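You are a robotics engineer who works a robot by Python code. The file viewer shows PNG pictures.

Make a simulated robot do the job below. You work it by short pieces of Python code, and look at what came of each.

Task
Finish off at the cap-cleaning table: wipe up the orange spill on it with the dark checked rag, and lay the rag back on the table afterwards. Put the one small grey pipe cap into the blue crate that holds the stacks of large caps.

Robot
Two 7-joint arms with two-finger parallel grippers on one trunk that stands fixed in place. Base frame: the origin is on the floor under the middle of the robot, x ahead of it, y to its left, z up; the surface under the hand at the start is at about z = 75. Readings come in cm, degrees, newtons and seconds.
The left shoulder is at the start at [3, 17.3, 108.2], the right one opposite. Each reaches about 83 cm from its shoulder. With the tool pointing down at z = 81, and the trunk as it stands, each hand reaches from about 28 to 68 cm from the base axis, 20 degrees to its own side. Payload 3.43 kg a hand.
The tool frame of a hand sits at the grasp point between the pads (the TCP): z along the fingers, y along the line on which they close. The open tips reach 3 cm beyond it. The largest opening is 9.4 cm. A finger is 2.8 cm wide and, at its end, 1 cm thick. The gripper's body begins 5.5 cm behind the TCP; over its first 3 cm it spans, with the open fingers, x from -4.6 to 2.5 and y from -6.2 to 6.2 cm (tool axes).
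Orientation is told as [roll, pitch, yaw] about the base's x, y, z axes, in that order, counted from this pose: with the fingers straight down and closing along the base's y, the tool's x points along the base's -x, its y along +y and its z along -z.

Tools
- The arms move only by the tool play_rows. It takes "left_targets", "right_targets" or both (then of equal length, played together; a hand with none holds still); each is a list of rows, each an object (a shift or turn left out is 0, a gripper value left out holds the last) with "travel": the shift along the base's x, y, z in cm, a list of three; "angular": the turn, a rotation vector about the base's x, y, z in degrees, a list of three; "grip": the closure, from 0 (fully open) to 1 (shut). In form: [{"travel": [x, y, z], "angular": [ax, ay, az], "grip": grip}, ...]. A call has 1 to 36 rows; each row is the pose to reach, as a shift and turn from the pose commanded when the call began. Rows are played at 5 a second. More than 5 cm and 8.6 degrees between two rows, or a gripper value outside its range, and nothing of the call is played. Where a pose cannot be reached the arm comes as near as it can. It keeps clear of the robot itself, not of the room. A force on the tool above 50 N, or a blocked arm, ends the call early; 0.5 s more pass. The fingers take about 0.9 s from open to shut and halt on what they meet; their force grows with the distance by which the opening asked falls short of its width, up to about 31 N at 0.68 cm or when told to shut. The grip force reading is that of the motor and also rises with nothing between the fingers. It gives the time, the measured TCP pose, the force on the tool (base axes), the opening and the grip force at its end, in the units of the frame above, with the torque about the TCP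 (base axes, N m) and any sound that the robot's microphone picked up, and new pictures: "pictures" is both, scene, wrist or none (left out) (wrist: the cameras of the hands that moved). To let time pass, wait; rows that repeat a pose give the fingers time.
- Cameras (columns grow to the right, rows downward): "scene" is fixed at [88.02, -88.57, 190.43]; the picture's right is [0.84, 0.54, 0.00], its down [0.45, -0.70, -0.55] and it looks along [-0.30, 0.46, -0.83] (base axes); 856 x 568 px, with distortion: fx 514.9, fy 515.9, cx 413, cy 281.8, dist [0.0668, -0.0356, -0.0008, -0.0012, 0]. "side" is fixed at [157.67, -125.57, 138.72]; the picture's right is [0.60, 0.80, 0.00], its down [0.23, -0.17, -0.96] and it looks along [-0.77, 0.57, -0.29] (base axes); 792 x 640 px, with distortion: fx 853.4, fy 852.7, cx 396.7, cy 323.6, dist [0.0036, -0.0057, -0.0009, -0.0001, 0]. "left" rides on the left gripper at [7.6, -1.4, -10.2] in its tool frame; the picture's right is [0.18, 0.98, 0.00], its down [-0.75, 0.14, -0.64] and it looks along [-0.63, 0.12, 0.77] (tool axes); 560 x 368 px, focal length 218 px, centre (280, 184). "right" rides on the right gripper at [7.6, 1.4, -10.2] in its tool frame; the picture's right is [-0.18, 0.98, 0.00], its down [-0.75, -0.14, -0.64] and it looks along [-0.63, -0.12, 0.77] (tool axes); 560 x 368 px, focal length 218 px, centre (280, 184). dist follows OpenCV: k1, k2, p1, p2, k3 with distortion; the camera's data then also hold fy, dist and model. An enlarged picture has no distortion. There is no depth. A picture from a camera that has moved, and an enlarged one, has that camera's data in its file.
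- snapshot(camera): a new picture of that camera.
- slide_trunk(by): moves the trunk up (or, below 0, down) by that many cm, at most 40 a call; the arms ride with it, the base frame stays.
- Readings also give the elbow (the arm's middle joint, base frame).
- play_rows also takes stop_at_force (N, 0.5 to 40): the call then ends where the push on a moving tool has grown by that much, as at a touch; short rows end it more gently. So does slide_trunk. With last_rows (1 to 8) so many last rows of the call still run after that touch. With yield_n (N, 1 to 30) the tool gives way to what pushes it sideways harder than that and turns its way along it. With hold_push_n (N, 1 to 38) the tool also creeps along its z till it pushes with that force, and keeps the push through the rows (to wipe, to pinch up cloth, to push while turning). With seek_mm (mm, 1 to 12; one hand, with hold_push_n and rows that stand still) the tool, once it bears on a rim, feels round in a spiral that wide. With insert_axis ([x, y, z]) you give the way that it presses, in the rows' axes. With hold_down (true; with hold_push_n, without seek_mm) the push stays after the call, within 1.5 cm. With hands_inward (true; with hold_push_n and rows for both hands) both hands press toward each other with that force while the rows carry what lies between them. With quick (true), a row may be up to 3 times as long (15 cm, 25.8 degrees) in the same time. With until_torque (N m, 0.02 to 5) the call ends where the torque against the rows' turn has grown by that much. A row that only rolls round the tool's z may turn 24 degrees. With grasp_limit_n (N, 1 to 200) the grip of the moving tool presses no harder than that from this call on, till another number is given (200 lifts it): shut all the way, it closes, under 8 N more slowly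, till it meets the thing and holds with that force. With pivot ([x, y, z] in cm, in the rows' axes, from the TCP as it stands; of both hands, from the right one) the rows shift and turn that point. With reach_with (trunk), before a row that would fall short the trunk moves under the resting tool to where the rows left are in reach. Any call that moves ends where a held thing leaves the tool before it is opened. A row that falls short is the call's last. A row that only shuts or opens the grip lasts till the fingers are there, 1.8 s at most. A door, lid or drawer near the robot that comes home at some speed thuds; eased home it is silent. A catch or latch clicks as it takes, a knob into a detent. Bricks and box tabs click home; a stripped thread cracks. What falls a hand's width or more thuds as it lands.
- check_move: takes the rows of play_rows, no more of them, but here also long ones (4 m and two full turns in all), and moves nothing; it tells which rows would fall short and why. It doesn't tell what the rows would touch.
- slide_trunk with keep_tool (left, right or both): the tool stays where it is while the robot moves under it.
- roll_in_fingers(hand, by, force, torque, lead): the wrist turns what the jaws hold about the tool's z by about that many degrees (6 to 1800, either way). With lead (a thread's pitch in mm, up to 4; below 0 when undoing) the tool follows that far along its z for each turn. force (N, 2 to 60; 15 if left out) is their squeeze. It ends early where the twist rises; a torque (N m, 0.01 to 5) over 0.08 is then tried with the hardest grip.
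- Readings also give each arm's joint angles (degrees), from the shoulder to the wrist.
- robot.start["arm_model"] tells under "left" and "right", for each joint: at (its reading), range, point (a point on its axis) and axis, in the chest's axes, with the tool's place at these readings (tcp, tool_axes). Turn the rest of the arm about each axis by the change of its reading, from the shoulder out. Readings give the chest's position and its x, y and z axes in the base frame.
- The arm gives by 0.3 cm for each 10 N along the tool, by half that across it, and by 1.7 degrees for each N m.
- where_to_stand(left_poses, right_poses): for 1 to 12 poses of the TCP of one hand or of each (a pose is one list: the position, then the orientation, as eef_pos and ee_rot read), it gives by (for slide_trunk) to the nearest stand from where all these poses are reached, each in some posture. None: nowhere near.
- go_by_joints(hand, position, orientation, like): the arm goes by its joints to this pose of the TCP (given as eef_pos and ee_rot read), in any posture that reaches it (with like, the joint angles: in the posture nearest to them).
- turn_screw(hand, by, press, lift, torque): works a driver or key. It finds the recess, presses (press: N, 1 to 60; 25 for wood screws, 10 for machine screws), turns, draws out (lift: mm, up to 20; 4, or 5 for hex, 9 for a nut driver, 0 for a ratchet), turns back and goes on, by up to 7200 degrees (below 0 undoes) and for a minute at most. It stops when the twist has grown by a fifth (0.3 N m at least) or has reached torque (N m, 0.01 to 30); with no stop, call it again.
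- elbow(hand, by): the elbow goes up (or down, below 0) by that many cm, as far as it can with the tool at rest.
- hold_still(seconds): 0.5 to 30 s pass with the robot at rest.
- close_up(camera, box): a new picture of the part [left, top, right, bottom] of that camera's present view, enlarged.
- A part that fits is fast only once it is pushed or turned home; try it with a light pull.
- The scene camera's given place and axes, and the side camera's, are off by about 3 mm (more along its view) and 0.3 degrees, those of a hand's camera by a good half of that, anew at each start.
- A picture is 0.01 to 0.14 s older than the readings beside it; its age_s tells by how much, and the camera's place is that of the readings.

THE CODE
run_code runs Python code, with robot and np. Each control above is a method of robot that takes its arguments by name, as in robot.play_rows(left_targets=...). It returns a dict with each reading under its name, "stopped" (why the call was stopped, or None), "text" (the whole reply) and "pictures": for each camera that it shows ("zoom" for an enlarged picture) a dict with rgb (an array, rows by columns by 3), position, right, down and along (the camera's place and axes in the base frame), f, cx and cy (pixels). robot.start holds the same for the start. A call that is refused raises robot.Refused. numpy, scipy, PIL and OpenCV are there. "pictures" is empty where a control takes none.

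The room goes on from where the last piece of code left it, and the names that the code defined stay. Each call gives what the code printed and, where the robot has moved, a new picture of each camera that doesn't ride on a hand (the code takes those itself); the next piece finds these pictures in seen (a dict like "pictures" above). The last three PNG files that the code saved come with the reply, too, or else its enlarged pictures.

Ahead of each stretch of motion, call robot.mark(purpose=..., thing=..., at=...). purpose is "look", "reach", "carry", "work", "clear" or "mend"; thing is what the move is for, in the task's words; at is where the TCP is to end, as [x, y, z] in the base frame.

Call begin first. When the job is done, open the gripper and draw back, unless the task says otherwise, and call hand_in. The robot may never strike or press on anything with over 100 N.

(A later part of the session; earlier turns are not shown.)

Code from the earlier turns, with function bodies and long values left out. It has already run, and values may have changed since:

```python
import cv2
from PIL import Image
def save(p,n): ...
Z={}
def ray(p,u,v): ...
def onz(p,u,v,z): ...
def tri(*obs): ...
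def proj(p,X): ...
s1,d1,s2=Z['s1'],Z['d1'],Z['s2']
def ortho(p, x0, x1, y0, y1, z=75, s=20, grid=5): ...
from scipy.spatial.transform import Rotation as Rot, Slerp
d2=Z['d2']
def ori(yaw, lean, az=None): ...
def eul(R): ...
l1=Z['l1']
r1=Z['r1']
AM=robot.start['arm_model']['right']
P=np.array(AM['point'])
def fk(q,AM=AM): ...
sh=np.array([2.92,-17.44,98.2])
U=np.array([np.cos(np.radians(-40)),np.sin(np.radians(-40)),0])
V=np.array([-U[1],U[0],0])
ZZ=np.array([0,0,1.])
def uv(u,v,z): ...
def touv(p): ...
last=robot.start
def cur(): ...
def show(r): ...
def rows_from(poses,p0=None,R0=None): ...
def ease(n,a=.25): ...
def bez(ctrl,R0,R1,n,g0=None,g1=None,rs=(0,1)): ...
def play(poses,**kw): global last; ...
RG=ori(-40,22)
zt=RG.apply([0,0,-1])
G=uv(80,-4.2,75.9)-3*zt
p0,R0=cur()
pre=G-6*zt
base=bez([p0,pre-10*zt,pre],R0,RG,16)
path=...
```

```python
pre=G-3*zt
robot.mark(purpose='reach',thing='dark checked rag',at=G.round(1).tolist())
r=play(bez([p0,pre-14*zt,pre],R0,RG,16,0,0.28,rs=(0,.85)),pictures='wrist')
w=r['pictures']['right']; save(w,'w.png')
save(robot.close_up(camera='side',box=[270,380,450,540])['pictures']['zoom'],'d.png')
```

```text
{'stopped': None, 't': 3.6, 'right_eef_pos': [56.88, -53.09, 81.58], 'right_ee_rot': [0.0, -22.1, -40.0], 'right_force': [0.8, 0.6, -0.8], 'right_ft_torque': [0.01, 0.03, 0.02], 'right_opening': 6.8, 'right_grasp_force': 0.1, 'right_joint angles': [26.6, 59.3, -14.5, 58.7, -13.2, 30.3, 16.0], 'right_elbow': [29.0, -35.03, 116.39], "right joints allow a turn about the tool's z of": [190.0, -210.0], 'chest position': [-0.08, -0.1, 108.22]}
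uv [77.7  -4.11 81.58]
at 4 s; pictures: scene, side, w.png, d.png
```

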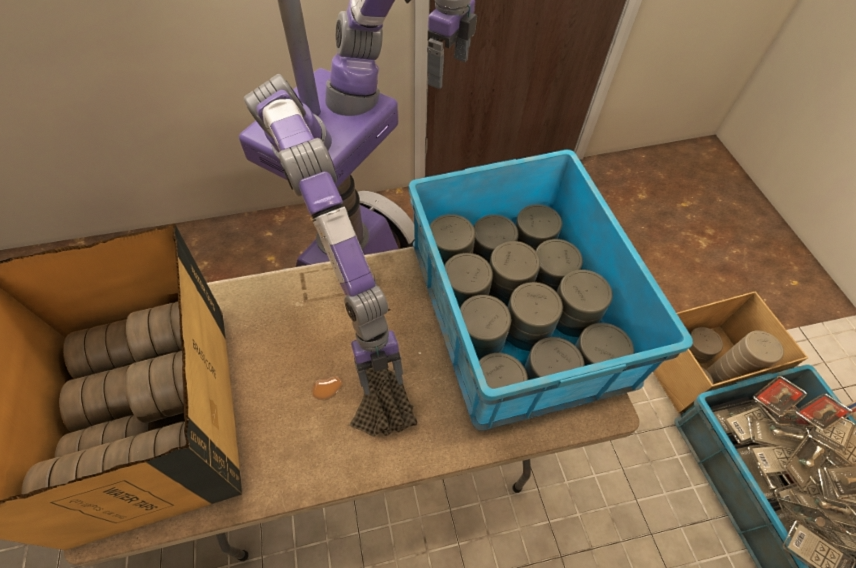

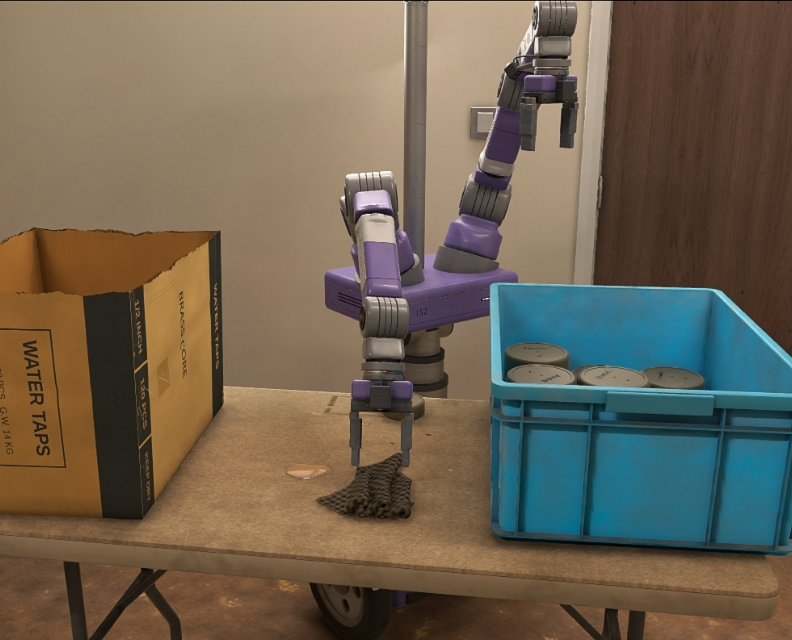

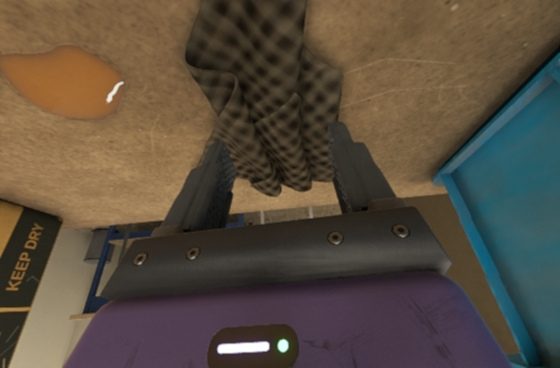

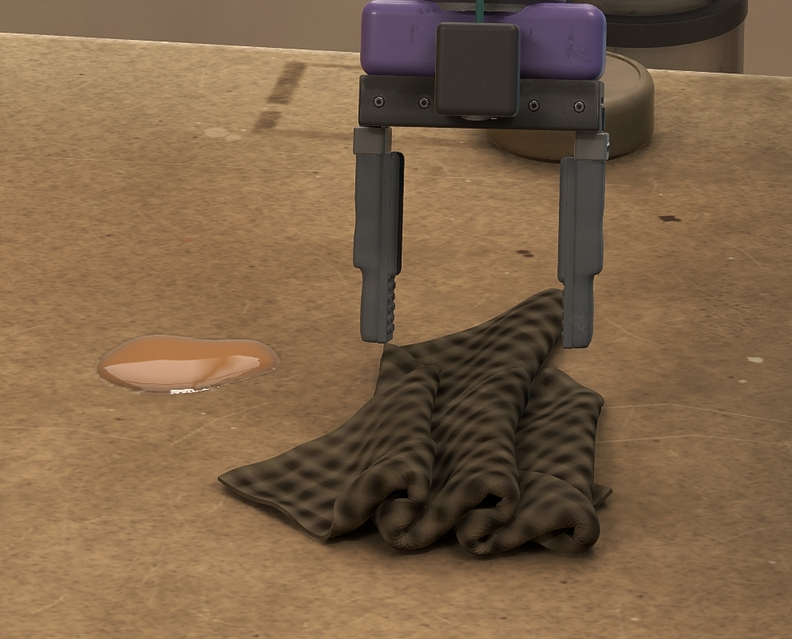

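```python
p,R=cur()
tgt=G+0.4*zt
r=play([(p+(tgt-p)*e,R,None) for e in [.14,.28,.42,.55,.66,.75,.83,.9,.95,1]],stop_at_force=4,pictures='wrist')
print(r['text'])
w=r['pictures']['right']; save(w,'w.png')
save(robot.close_up(camera='side',box=[270,380,450,540])['pictures']['zoom'],'d.png')
```

```text
{'stopped': "stopped in row 10 (right hand): the force on the tool changed by as much as was asked; the commanded pose now lies on the row's line, as far along as the tool got", 't': 6.2, 'right_eef_pos': [57.78, -53.95, 78.74], 'right_ee_rot': [-0.2, -22.1, -40.0], 'right_force': [-0.5, 0.2, 2.6], 'right_ft_torque': [-0.05, 0.07, 0.01], 'right_opening': 6.8, 'right_grasp_force': 0.0, 'right_joint angles': [28.9, 65.6, -13.4, 50.1, -12.5, 32.0, 14.7], 'right_elbow': [29.49, -35.57, 112.45], "right joints allow a turn about the tool's z of": [190.0, -210.0], 'chest position': [-0.1, -0.08, 108.21]}
uv [78.94 -4.19 78.74]
t: 6.2
left_eef_pos: [42.78, -3.85, 127.5]
left_ee_rot: [0.0, 0.0, 0.1]
left_force: [0.9, 0.3, 0.2]
left_ft_torque: [0.0, -0.02, 0.04]
left_opening: 9.38
left_grasp_force: 0.0
left_joint angles: [-42.0, 38.7, -4.4, 44.4, -13.6, 109.1, 35.1]
left_elbow: [20.13, 10.98, 134.88]
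right_eef_pos: [57.78, -53.95, 78.74]
right_ee_rot: [-0.2, -22.1, -40.0]
right_force: [-0.5, 0.2, 2.6]
right_ft_torque: [-0.05, 0.07, 0.01]
right_opening: 6.8
right_grasp_force: 0.0
right_joint angles: [28.9, 65.6, -13.4, 50.1, -12.5, 32.0, 14.7]
right_elbow: [29.49, -35.57, 112.45]
right joints allow a turn about the tool's z of: [190.0, -210.0]
trunk travel left (down, up): [-19.9, 21.1]
chest position: [-0.1, -0.08, 108.21]
chest axes: [[1.0, 0.0, 0.0002], [0.0, 1.0, -0.0002], [-0.0002, 0.0002, 1.0]]
stopped in row 10 (right hand): the force on the tool changed by as much as was asked; the commanded pose now lies on the row's line, as far along as the tool got
at 6 s; pictures: scene, side, w.png, d.png
```

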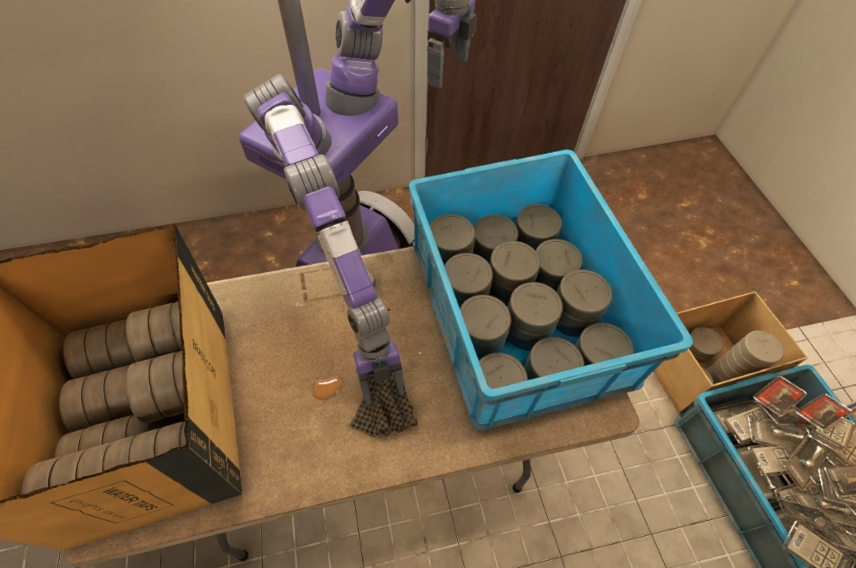

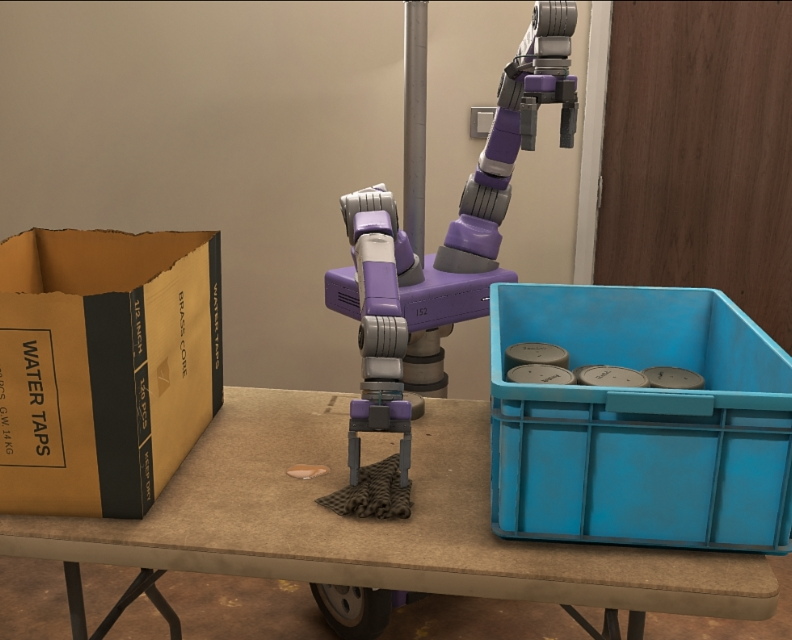

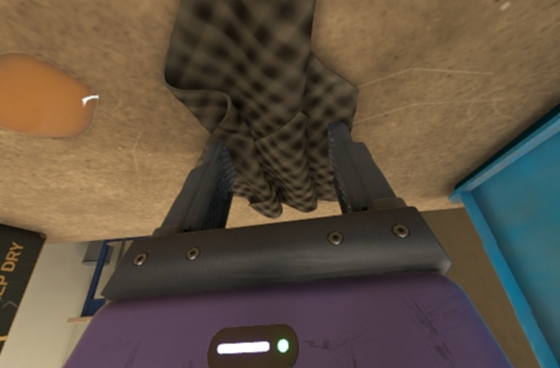

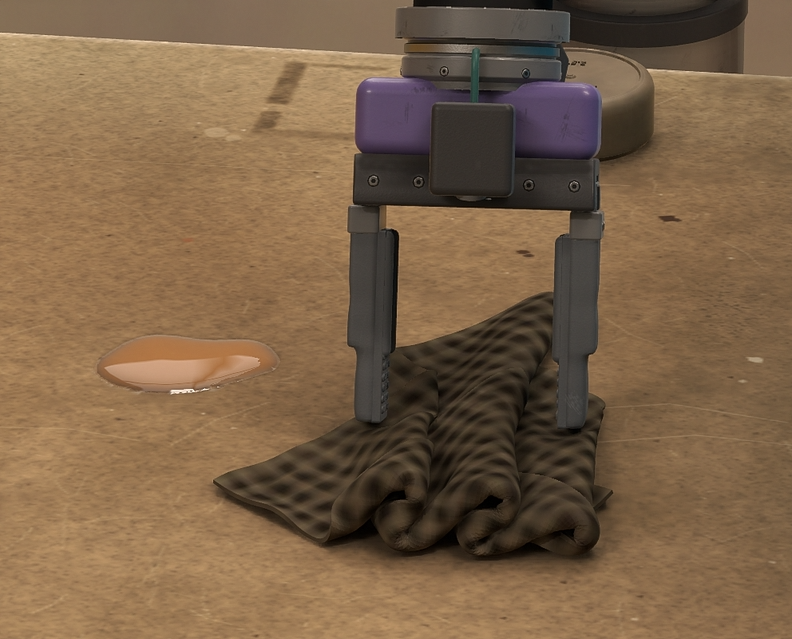

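```python
r=robot.play_rows(right_targets=[{'grip':g} for g in [.42,.56,.7,.85,1,1]],pictures='wrist'); last=r; show(r)
w=r['pictures']['right']; save(w,'w.png')
save(robot.close_up(camera='side',box=[270,380,450,540])['pictures']['zoom'],'d.png')
save(robot.close_up(camera='scene',box=[290,330,450,450])['pictures']['zoom'],'s.png')
```

```text
{'stopped': None, 't': 9.7, 'right_eef_pos': [57.56, -53.95, 78.66], 'right_ee_rot': [0.0, -22.5, -40.0], 'right_force': [1.0, -0.9, 3.4], 'right_mean force': [-0.17, -0.52, 2.64], 'right_ft_torque': [-0.01, -0.03, -0.02], 'right_opening': 0.95, 'right_grasp_force': 31.4, 'right_joint angles': [28.8, 65.0, -13.5, 51.6, -12.6, 31.0, 14.8], 'right_elbow': [29.54, -35.44, 112.58], "right joints allow a turn about the tool's z of": [190.0, -210.0], 'chest position': [-0.1, -0.09, 108.22]}
uv [78.77 -4.33 78.66]
at 10 s; pictures: scene, side, w.png, d.png, s.png
```

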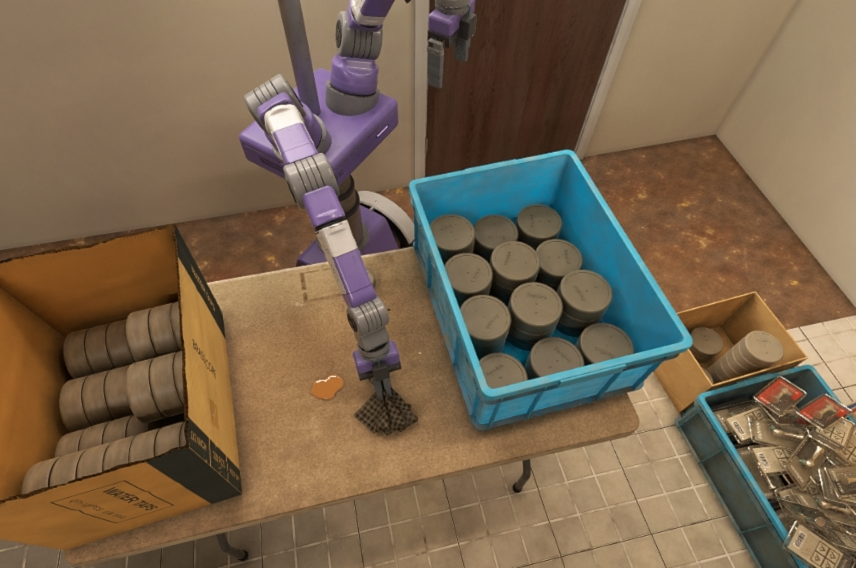

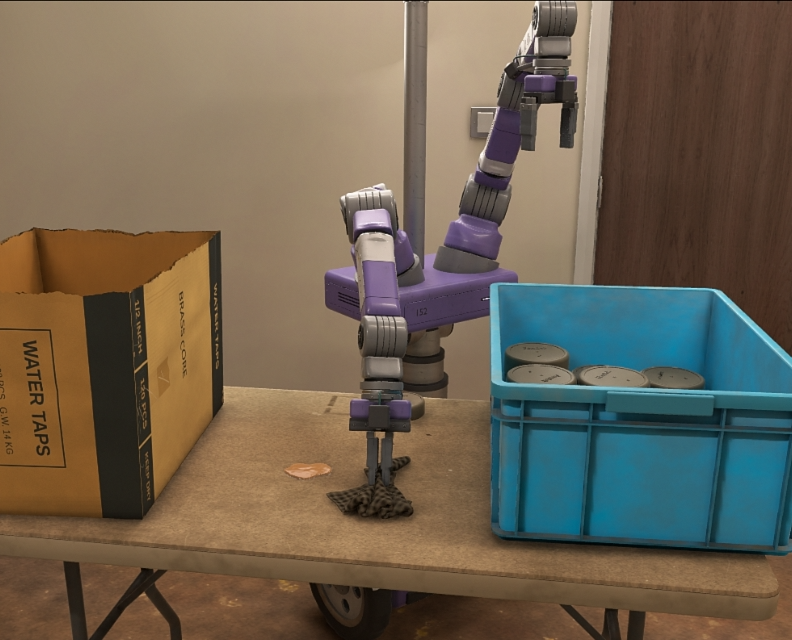

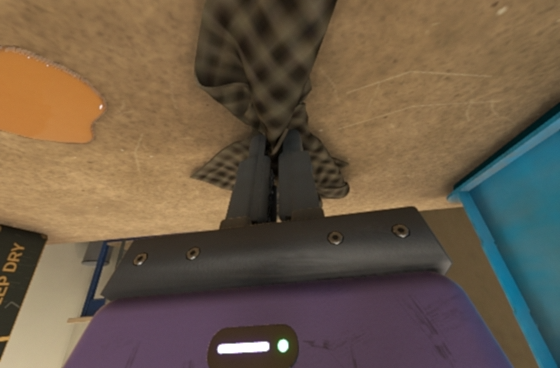

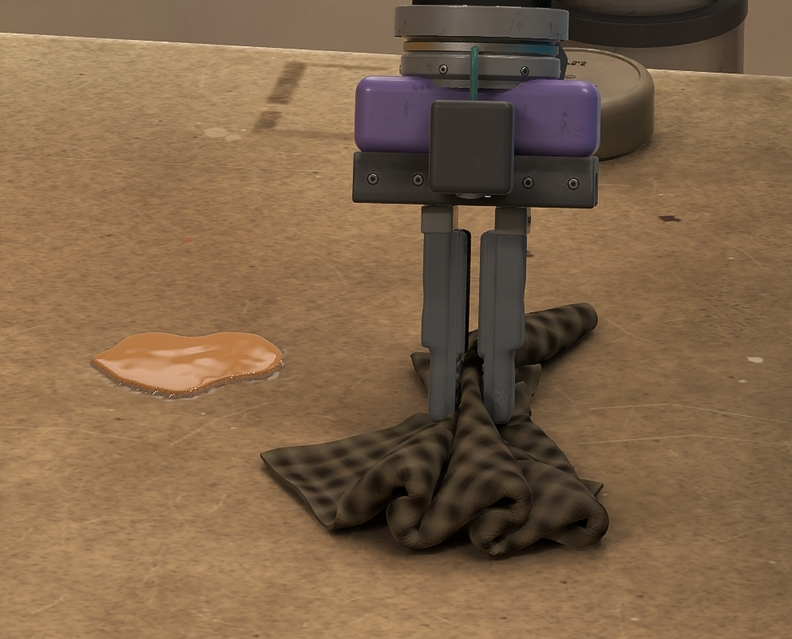

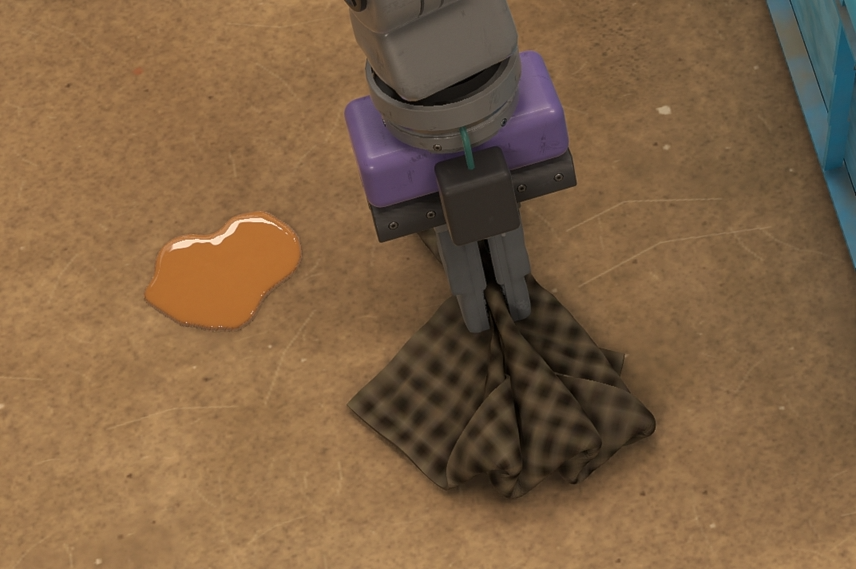

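```python
p,R=cur(); a=touv(p); z=p[2]
end=uv(72.3,-24,z)
robot.mark(purpose='work',thing='wipe up the orange spill with the rag',at=end.round(1).tolist())
path=bez([p,uv(74,-5.5,z),uv(71.5,-6,z),uv(72.3,-12,z),end],R,R,26)
print([touv(x[0])[:2].tolist() for x in path])
r=play(path,hold_push_n=4,pictures='wrist')
def looks(r):
    if 'right' in r['pictures']: save(r['pictures']['right'],'w.png')
    Z['d']=robot.close_up(camera='side',box=[220,380,440,540])['pictures']['zoom']; save(Z['d'],'d.png')
    Z['s']=robot.close_up(camera='scene',box=[255,330,435,450])['pictures']['zoom']; save(Z['s'],'s.png')
looks(r)
```

```text
[[78.68, -4.35], [78.41, -4.42], [77.96, -4.53], [77.34, -4.69], [76.54, -4.92], [75.59, -5.26], [74.57, -5.82], [73.7, -6.64], [73.09, -7.67], [72.72, -8.8], [72.49, -9.97], [72.36, -11.16], [72.28, -12.36], [72.25, -13.55], [72.23, -14.75], [72.23, -15.94], [72.24, -17.14], [72.25, -18.33], [72.27, -19.53], [72.28, -20.7], [72.29, -21.71], [72.3, -22.53], [72.3, -23.18], [72.3, -23.63], [72.3, -23.91], [72.3, -24.0]]
{'stopped': None, 't': 15.3, 'right_eef_pos': [40.13, -64.82, 78.54], 'right_ee_rot': [0.2, -22.4, -40.0], 'right_force': [0.5, 1.5, 3.9], 'right_ft_torque': [0.07, 0.0, -0.01], 'right_opening': 0.95, 'right_grasp_force': 30.9, 'right_joint angles': [54.7, 49.6, 0.4, 74.1, -14.7, 18.8, -5.4], 'right_elbow': [18.42, -44.08, 117.83], "right joints allow a turn about the tool's z of": [230.0, -200.0], 'chest position': [-0.09, -0.06, 108.22]}
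uv [ 72.41 -23.86  78.54]
at 15 s; pictures: scene, side, w.png, d.png, s.png
```

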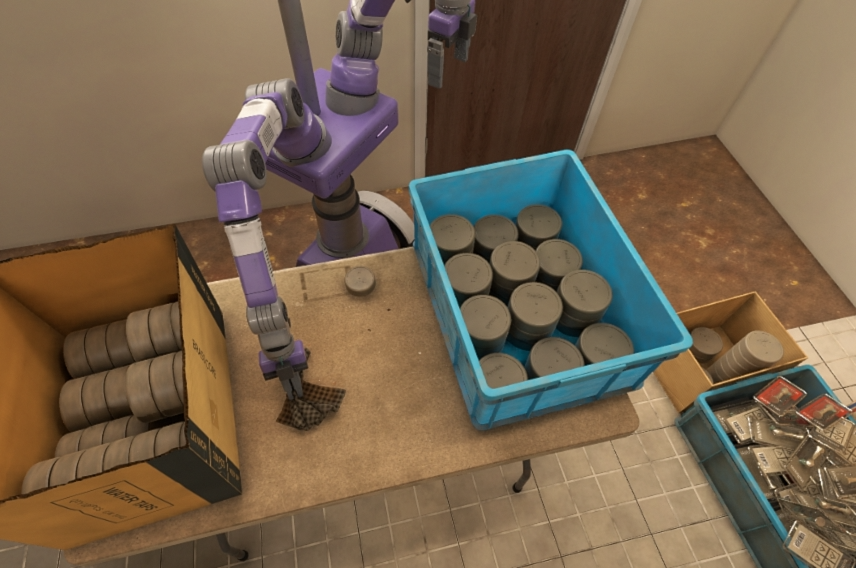

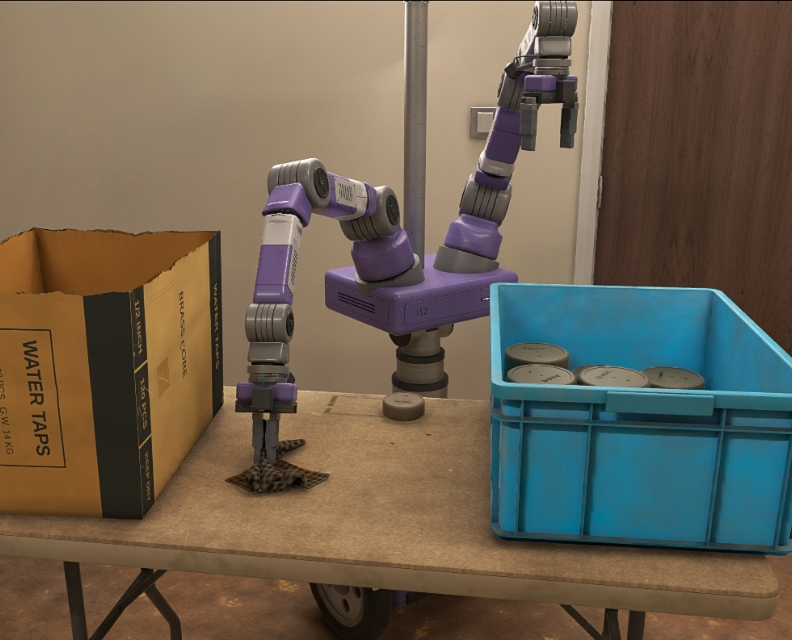

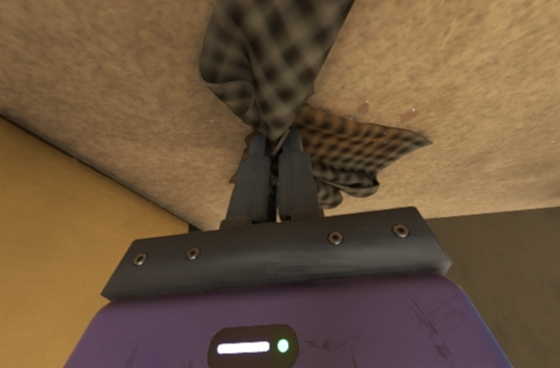

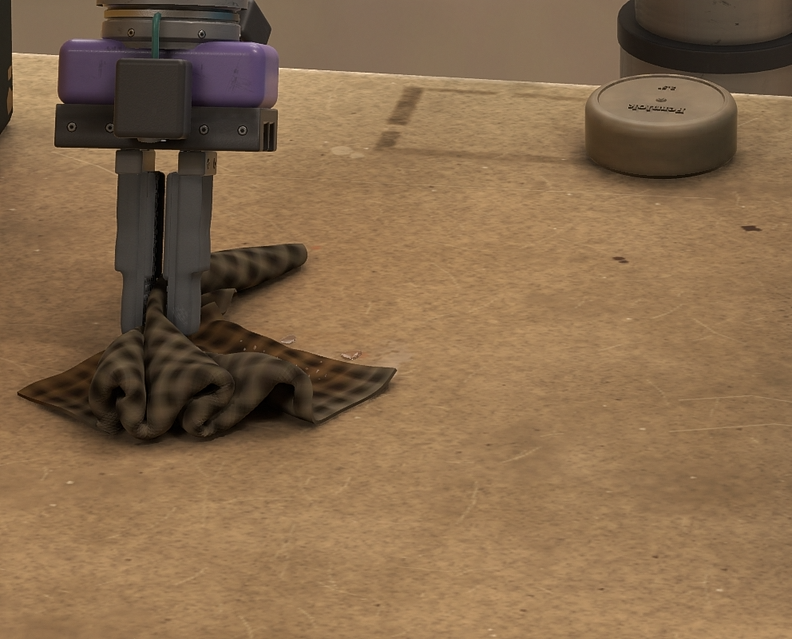

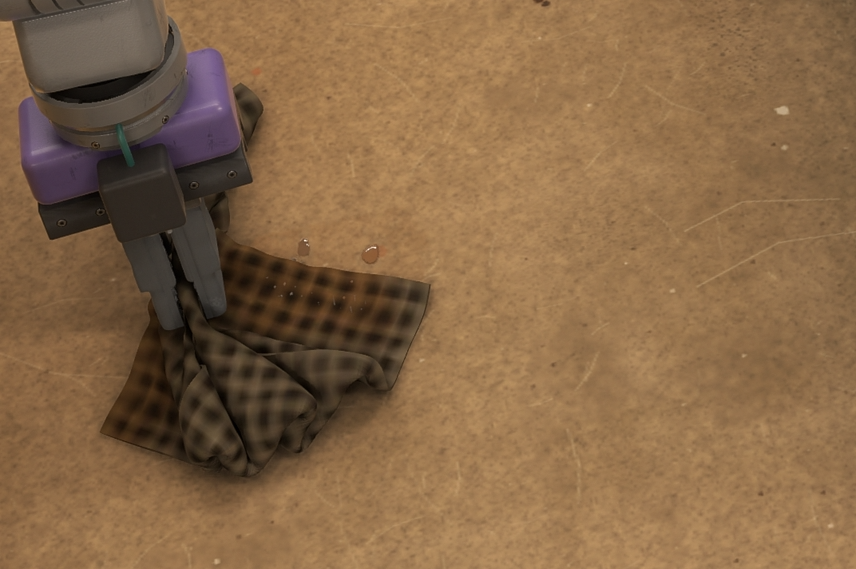

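```python
print('drops',touv(onz(Z['s'],304,247,75.1)),touv(onz(Z['s'],371,254,75.1)))
p,R=cur(); z=p[2]
end=uv(71,-3.5,z)
robot.mark(purpose='work',thing='wipe up the orange spill with the rag',at=end.round(1).tolist())
path=bez([p,uv(67.5,-25,z),uv(68.5,-20,z),uv(69.5,-12,z),uv(69,-7,z),end],R,R,28)
print([touv(x[0])[:2].tolist() for x in path])
r=play(path,hold_push_n=4,pictures='wrist')
looks(r)
```

```text
drops [ 72.16 -18.07  75.1 ] [ 73.53 -14.97  75.1 ]
[[72.33, -23.88], [72.1, -23.92], [71.71, -23.98], [71.16, -23.99], [70.47, -23.84], [69.77, -23.34], [69.27, -22.45], [69.01, -21.39], [68.88, -20.29], [68.84, -19.19], [68.85, -18.09], [68.88, -16.99], [68.93, -15.89], [69.0, -14.8], [69.08, -13.7], [69.17, -12.6], [69.26, -11.5], [69.37, -10.41], [69.49, -9.31], [69.64, -8.22], [69.81, -7.14], [70.02, -6.14], [70.24, -5.3], [70.47, -4.63], [70.68, -4.13], [70.85, -3.77], [70.96, -3.57], [71.0, -3.5]]
{'stopped': None, 't': 21.2, 'right_eef_pos': [52.06, -48.29, 78.78], 'right_ee_rot': [0.1, -22.0, -40.0], 'right_force': [-0.6, 0.0, 2.4], 'right_ft_torque': [-0.04, 0.05, -0.02], 'right_opening': 0.95, 'right_grasp_force': 30.8, 'right_joint angles': [18.9, 54.2, -22.9, 81.9, -8.8, 13.9, 17.5], 'right_elbow': [29.17, -32.72, 119.66], "right joints allow a turn about the tool's z of": [210.0, -230.0], 'chest position': [-0.1, -0.09, 108.22]}
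uv [70.92 -3.53 78.78]
at 21 s; pictures: scene, side, w.png, d.png, s.png
```

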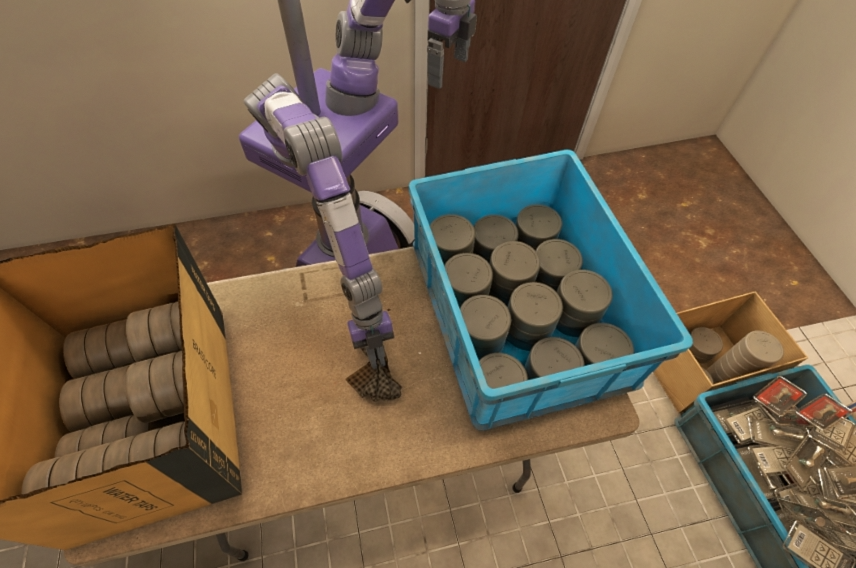

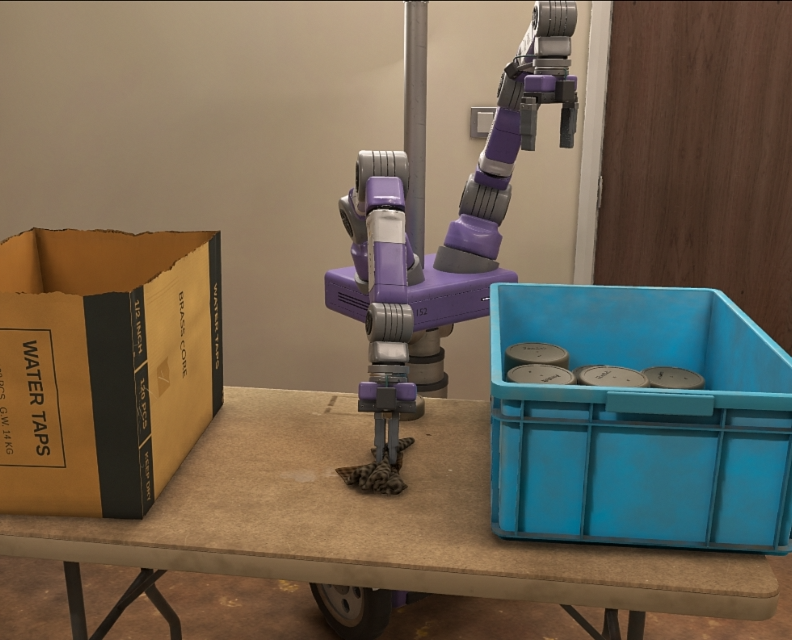

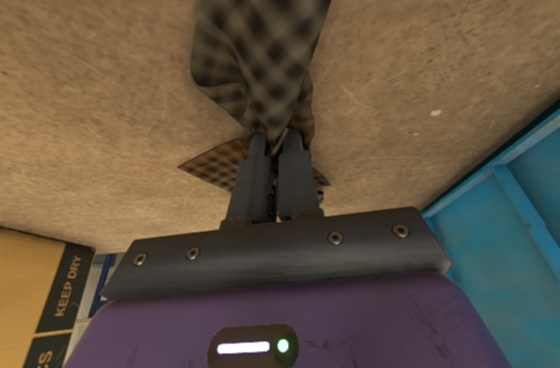

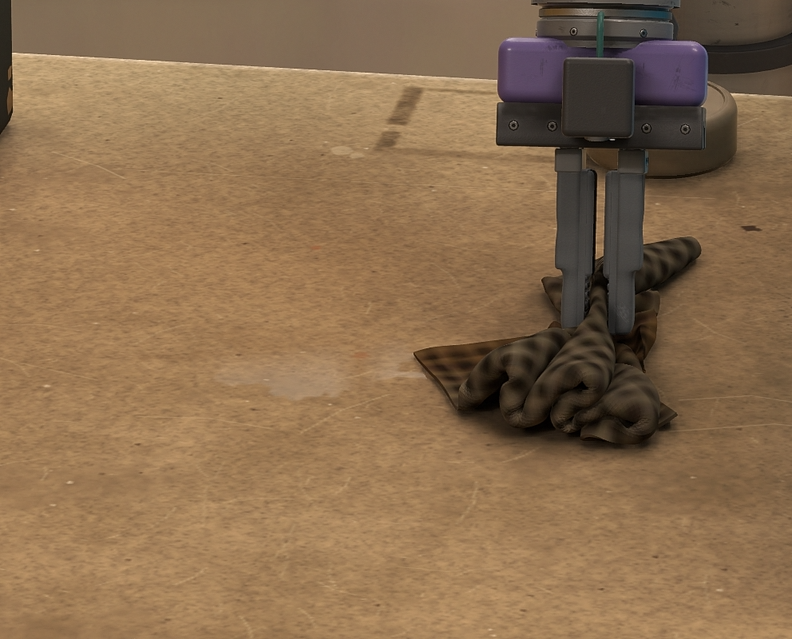

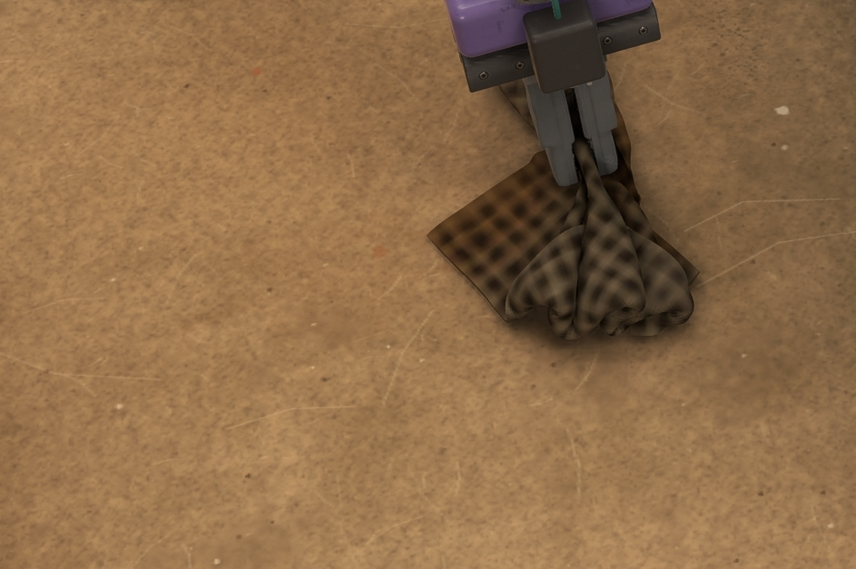

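```python
Z['dz']=robot.close_up(camera='side',box=[250,425,382,531])['pictures']['zoom']; save(Z['dz'],'d.png')
Z['sz']=robot.close_up(camera='scene',box=[265,345,408,440])['pictures']['zoom']; save(Z['sz'],'s.png')
Z['wz']=robot.close_up(camera='right',box=[0,100,220,245])['pictures']['zoom']; save(Z['wz'],'w.png')
for q in [(218,378),(260,368),(290,398),(345,385),(300,365),(375,375),(425,375),(400,355),(358,354)]:
    print(q,touv(onz(Z['d'],*q,75)))
print(touv(onz(Z['s'],378,253,75)))
```

```text
(218, 378) [ 76.44 -21.01  75.  ]
(260, 368) [ 75.34 -19.28  75.  ]
(290, 398) [ 78.2  -17.43  75.  ]
(345, 385) [ 76.8  -15.16  75.  ]
(300, 365) [ 74.94 -17.51  75.  ]
(375, 375) [ 75.74 -13.94  75.  ]
(425, 375) [ 75.61 -11.67  75.  ]
(400, 355) [ 73.67 -13.07  75.  ]
(358, 354) [ 73.68 -15.02  75.  ]
[ 73.54 -14.63  75.  ]
at 21 s; pictures: d.png, s.png, w.png
```

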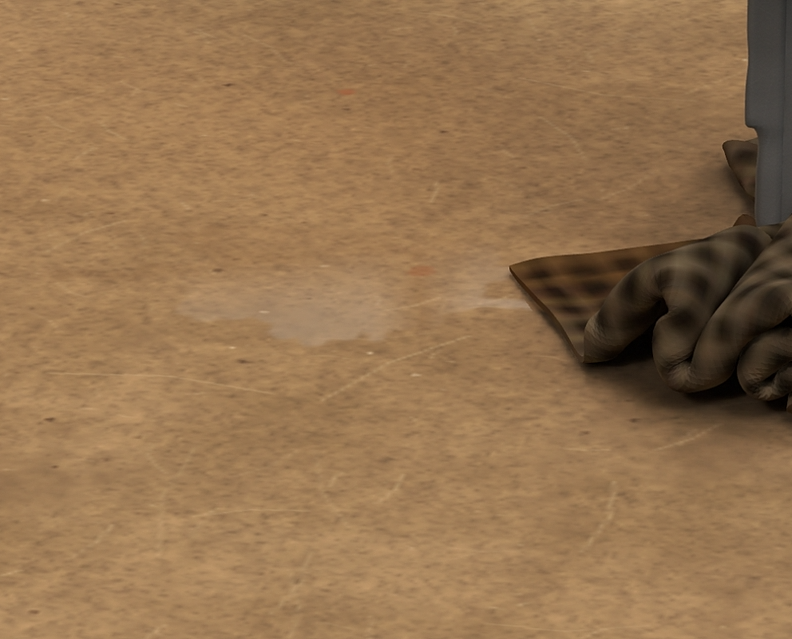

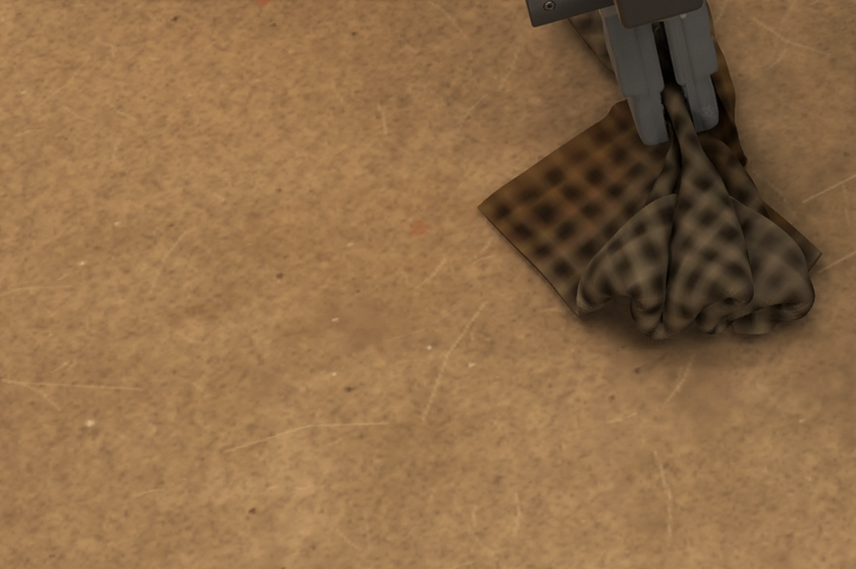

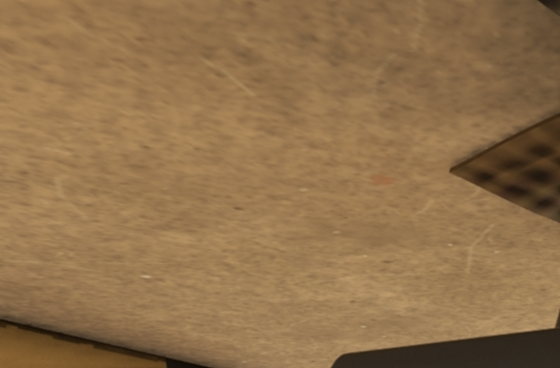

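```python
from scipy.interpolate import CubicSpline
def spline(pts,R,n,a=.15):
    pts=np.array(pts,float); d=np.r_[0,np.cumsum(np.linalg.norm(np.diff(pts,axis=0),axis=1)**.5)]
    C=CubicSpline(d,pts,bc_type='natural')(np.linspace(0,d[-1],1000))
    s=np.r_[0,np.cumsum(np.linalg.norm(np.diff(C,axis=0),axis=1)**.4)]; s/=s[-1]
    return [(np.array([np.interp(e,s,C[:,j]) for j in range(3)]),R,None) for e in ease(n,a)]
p,R=cur(); z=p[2]
end=uv(78,-3.5,z)
robot.mark(purpose='work',thing='wipe up the orange spill with the rag',at=end.round(1).tolist())
path=spline([p,uv(73.2,-9,z),uv(74,-16,z),uv(74.8,-22,z),uv(75.8,-16,z),uv(76,-9.5,z),end],R,36,a=.1)
print([touv(x[0])[:2].tolist() for x in path])
r=play(path,hold_push_n=5,pictures='wrist')
looks(r)
```

```text
[[70.99, -3.68], [71.21, -4.11], [71.56, -4.83], [72.02, -5.82], [72.47, -6.87], [72.87, -7.93], [73.2, -9.01], [73.45, -10.1], [73.63, -11.23], [73.76, -12.39], [73.85, -13.6], [73.93, -14.87], [74.01, -16.2], [74.11, -17.58], [74.22, -18.96], [74.35, -20.24], [74.52, -21.35], [74.79, -22.0], [75.11, -21.38], [75.34, -20.29], [75.53, -19.01], [75.68, -17.65], [75.78, -16.28], [75.84, -14.97], [75.84, -13.73], [75.84, -12.56], [75.84, -11.43], [75.9, -10.32], [76.05, -9.22], [76.3, -8.12], [76.63, -7.02], [77.03, -5.92], [77.44, -4.87], [77.75, -4.11], [77.94, -3.65], [78.0, -3.5]]
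{'stopped': None, 't': 28.7, 'right_eef_pos': [57.5, -52.9, 78.67], 'right_ee_rot': [0.1, -22.0, -40.0], 'right_force': [-1.7, -0.6, 2.2], 'right_ft_torque': [-0.05, -0.01, 0.01], 'right_opening': 0.95, 'right_grasp_force': 30.7, 'right_joint angles': [26.5, 64.3, -16.6, 54.2, -9.1, 29.8, 14.0], 'right_elbow': [29.86, -34.7, 113.41], "right joints allow a turn about the tool's z of": [190.0, -210.0], 'chest position': [-0.1, -0.09, 108.22]}
uv [78.05 -3.56 78.67]
at 29 s; pictures: scene, side, w.png, d.png, s.png
```

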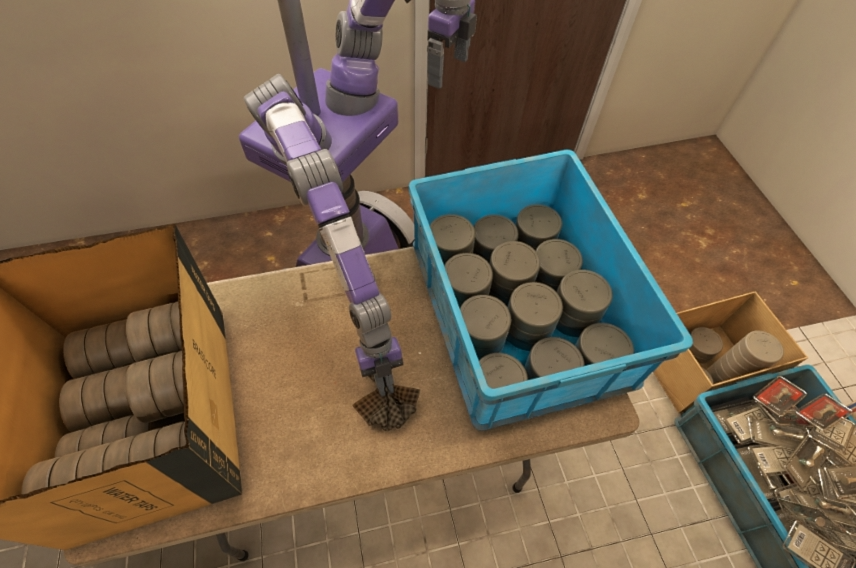

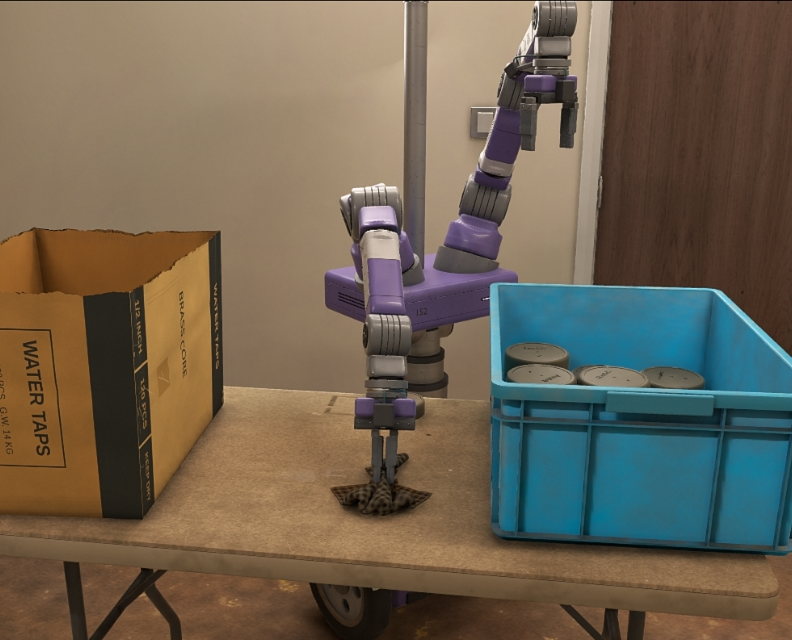

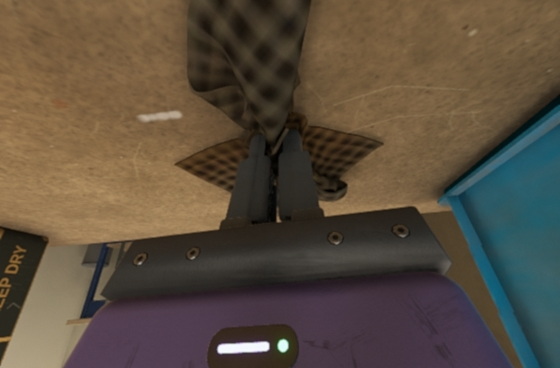

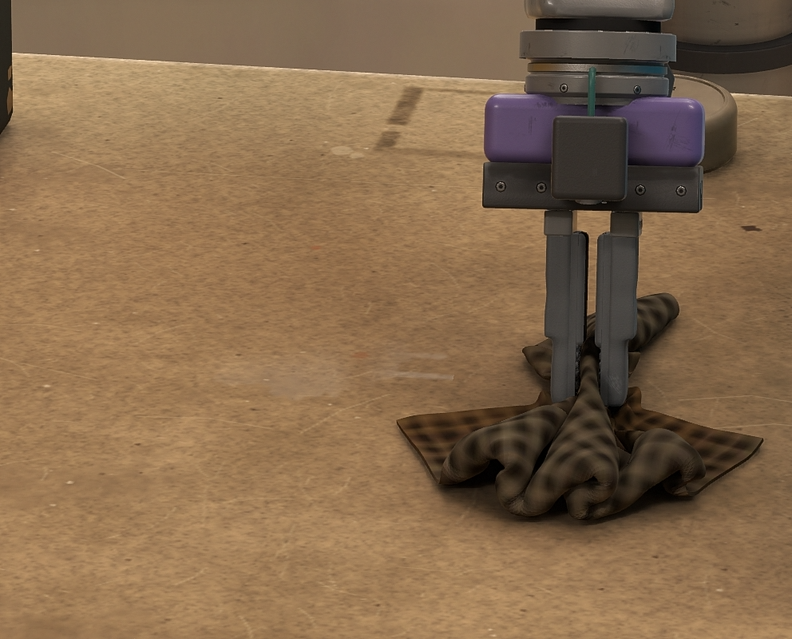

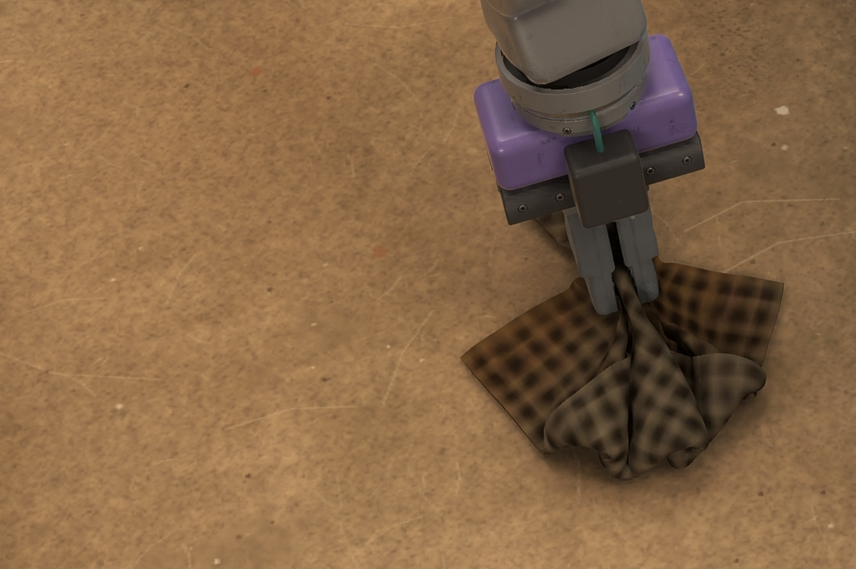

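```python
Z['dz2']=robot.close_up(camera='side',box=[250,425,382,531])['pictures']['zoom']; save(Z['dz2'],'d.png')
Z['sz2']=robot.close_up(camera='scene',box=[290,330,450,450])['pictures']['zoom']
a=cv2.GaussianBlur(Z['sz2']['rgb'].astype('f4'),(0,0),2); b=cv2.GaussianBlur(s1['rgb'].astype('f4'),(0,0),2)
q=a/b; q/=np.median(q.reshape(-1,3),axis=0)
Image.fromarray(np.vstack([Z['sz2']['rgb'],np.clip(128+(q-1)*600,0,255).astype('u1')])).save('s.png')
Z['wz']=robot.close_up(camera='right',box=[0,50,220,195])['pictures']['zoom']; save(Z['wz'],'w.png')
```

```text
at 29 s; pictures: d.png, s.png, w.png
```

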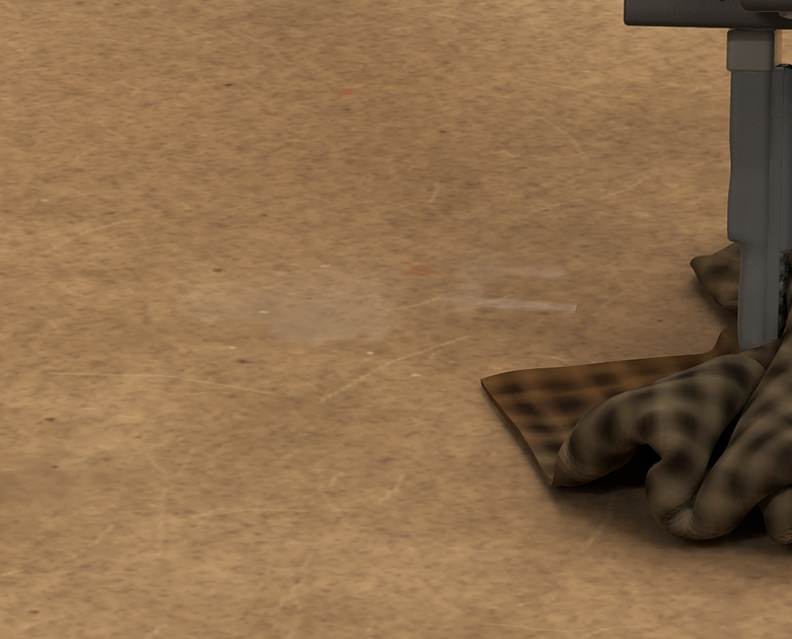

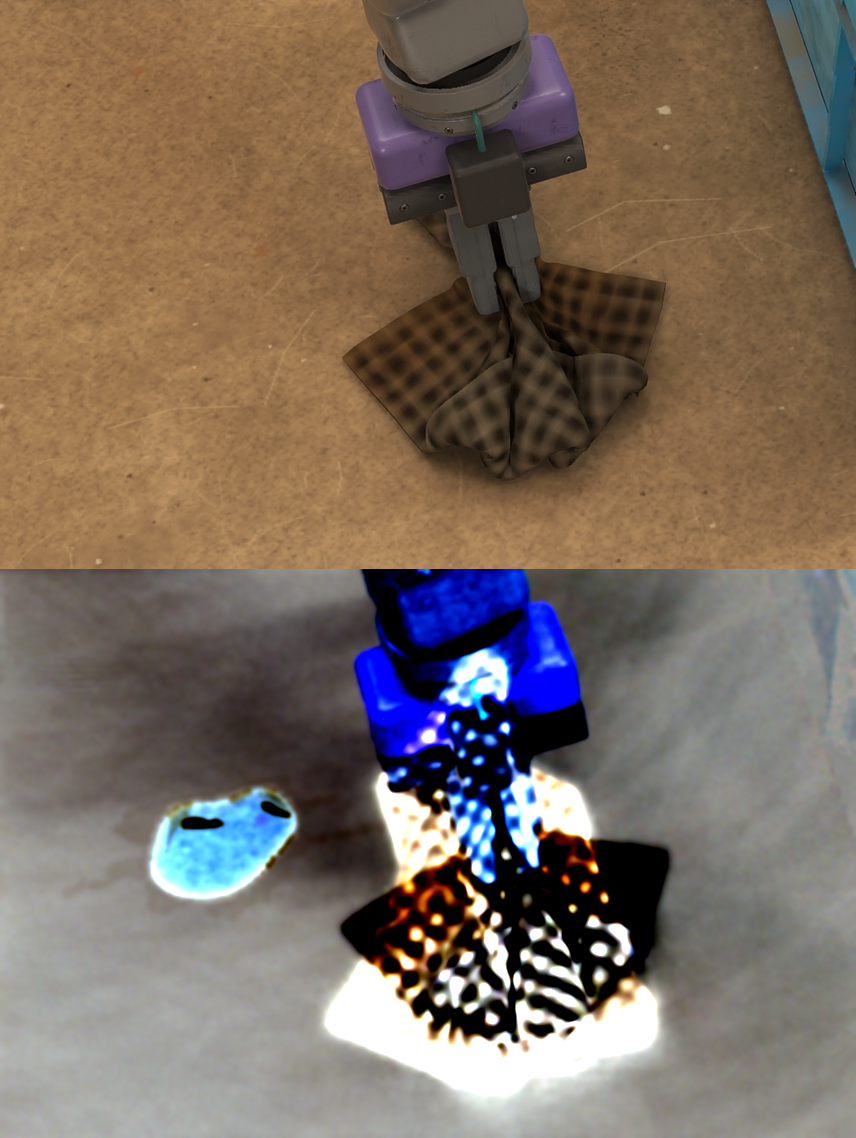

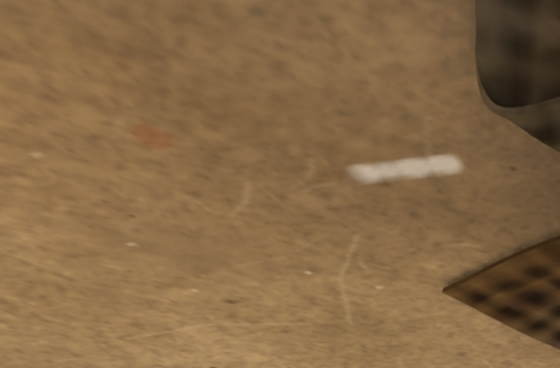

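```python
RC=ori(-43,0)
capc=np.array([35.55,-32.5,78.0])
p,R=cur()
hover=np.array([capc[0],capc[1],84.5])
p1=p+[0,0,.3]
path=bez([p1,p1-13*zt,hover+[0,0,9],hover],R,RC,15,0.55,0,rs=(0.05,.8))
print(robot.check_move(right_targets=rows_from(path+[(np.array([35.55,-32.5,78.6]),RC,None)]))['text'])
robot.mark(purpose='clear',thing='dark checked rag',at=p1.round(1).tolist())
r=robot.play_rows(right_targets=[{'travel':[0,0,.3],'grip':.75},{'travel':[0,0,.3],'grip':.55}]); last=r; show(r)
assert r['right_opening']>3
robot.mark(purpose='reach',thing='small grey pipe cap',at=[35.6,-32.5,78.6])
r=play(path,pictures='wrist')
w=r['pictures']['right']; save(w,'w.png')
Z['d']=robot.close_up(camera='side',box=[320,320,490,460])['pictures']['zoom']; save(Z['d'],'d.png')
Z['wz']=robot.close_up(camera='right',box=[150,10,400,174])['pictures']['zoom']; save(Z['wz'],'wz.png')
```

```text
every row is in reach
{'stopped': None, 't': 29.7, 'right_eef_pos': [57.42, -52.9, 78.98], 'right_ee_rot': [0.2, -22.0, -40.0], 'right_force': [-0.4, 0.6, -0.5], 'right_ft_torque': [0.01, 0.02, 0.01], 'right_opening': 4.25, 'right_grasp_force': 0.1, 'right_joint angles': [26.3, 63.9, -16.6, 54.8, -9.1, 29.7, 14.1], 'right_elbow': [29.8, -34.88, 113.75], "right joints allow a turn about the tool's z of": [190.0, -210.0], 'chest position': [-0.08, -0.1, 108.22]}
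uv [77.99 -3.61 78.98]
{'stopped': None, 't': 33.2, 'right_eef_pos': [35.6, -32.46, 84.41], 'right_ee_rot': [0.0, 0.0, -43.0], 'right_force': [-0.1, 0.6, -0.8], 'right_ft_torque': [-0.01, -0.01, -0.01], 'right_opening': 9.38, 'right_grasp_force': 0.1, 'right_joint angles': [3.2, 31.6, -26.2, 122.4, -14.0, 20.7, 30.8], 'right_elbow': [22.77, -28.9, 131.4], "right joints allow a turn about the tool's z of": [210.0, -250.0], 'chest position': [-0.08, -0.1, 108.22]}
uv [48.14 -1.98 84.41]
at 33 s; pictures: scene, side, w.png, d.png, wz.png
```

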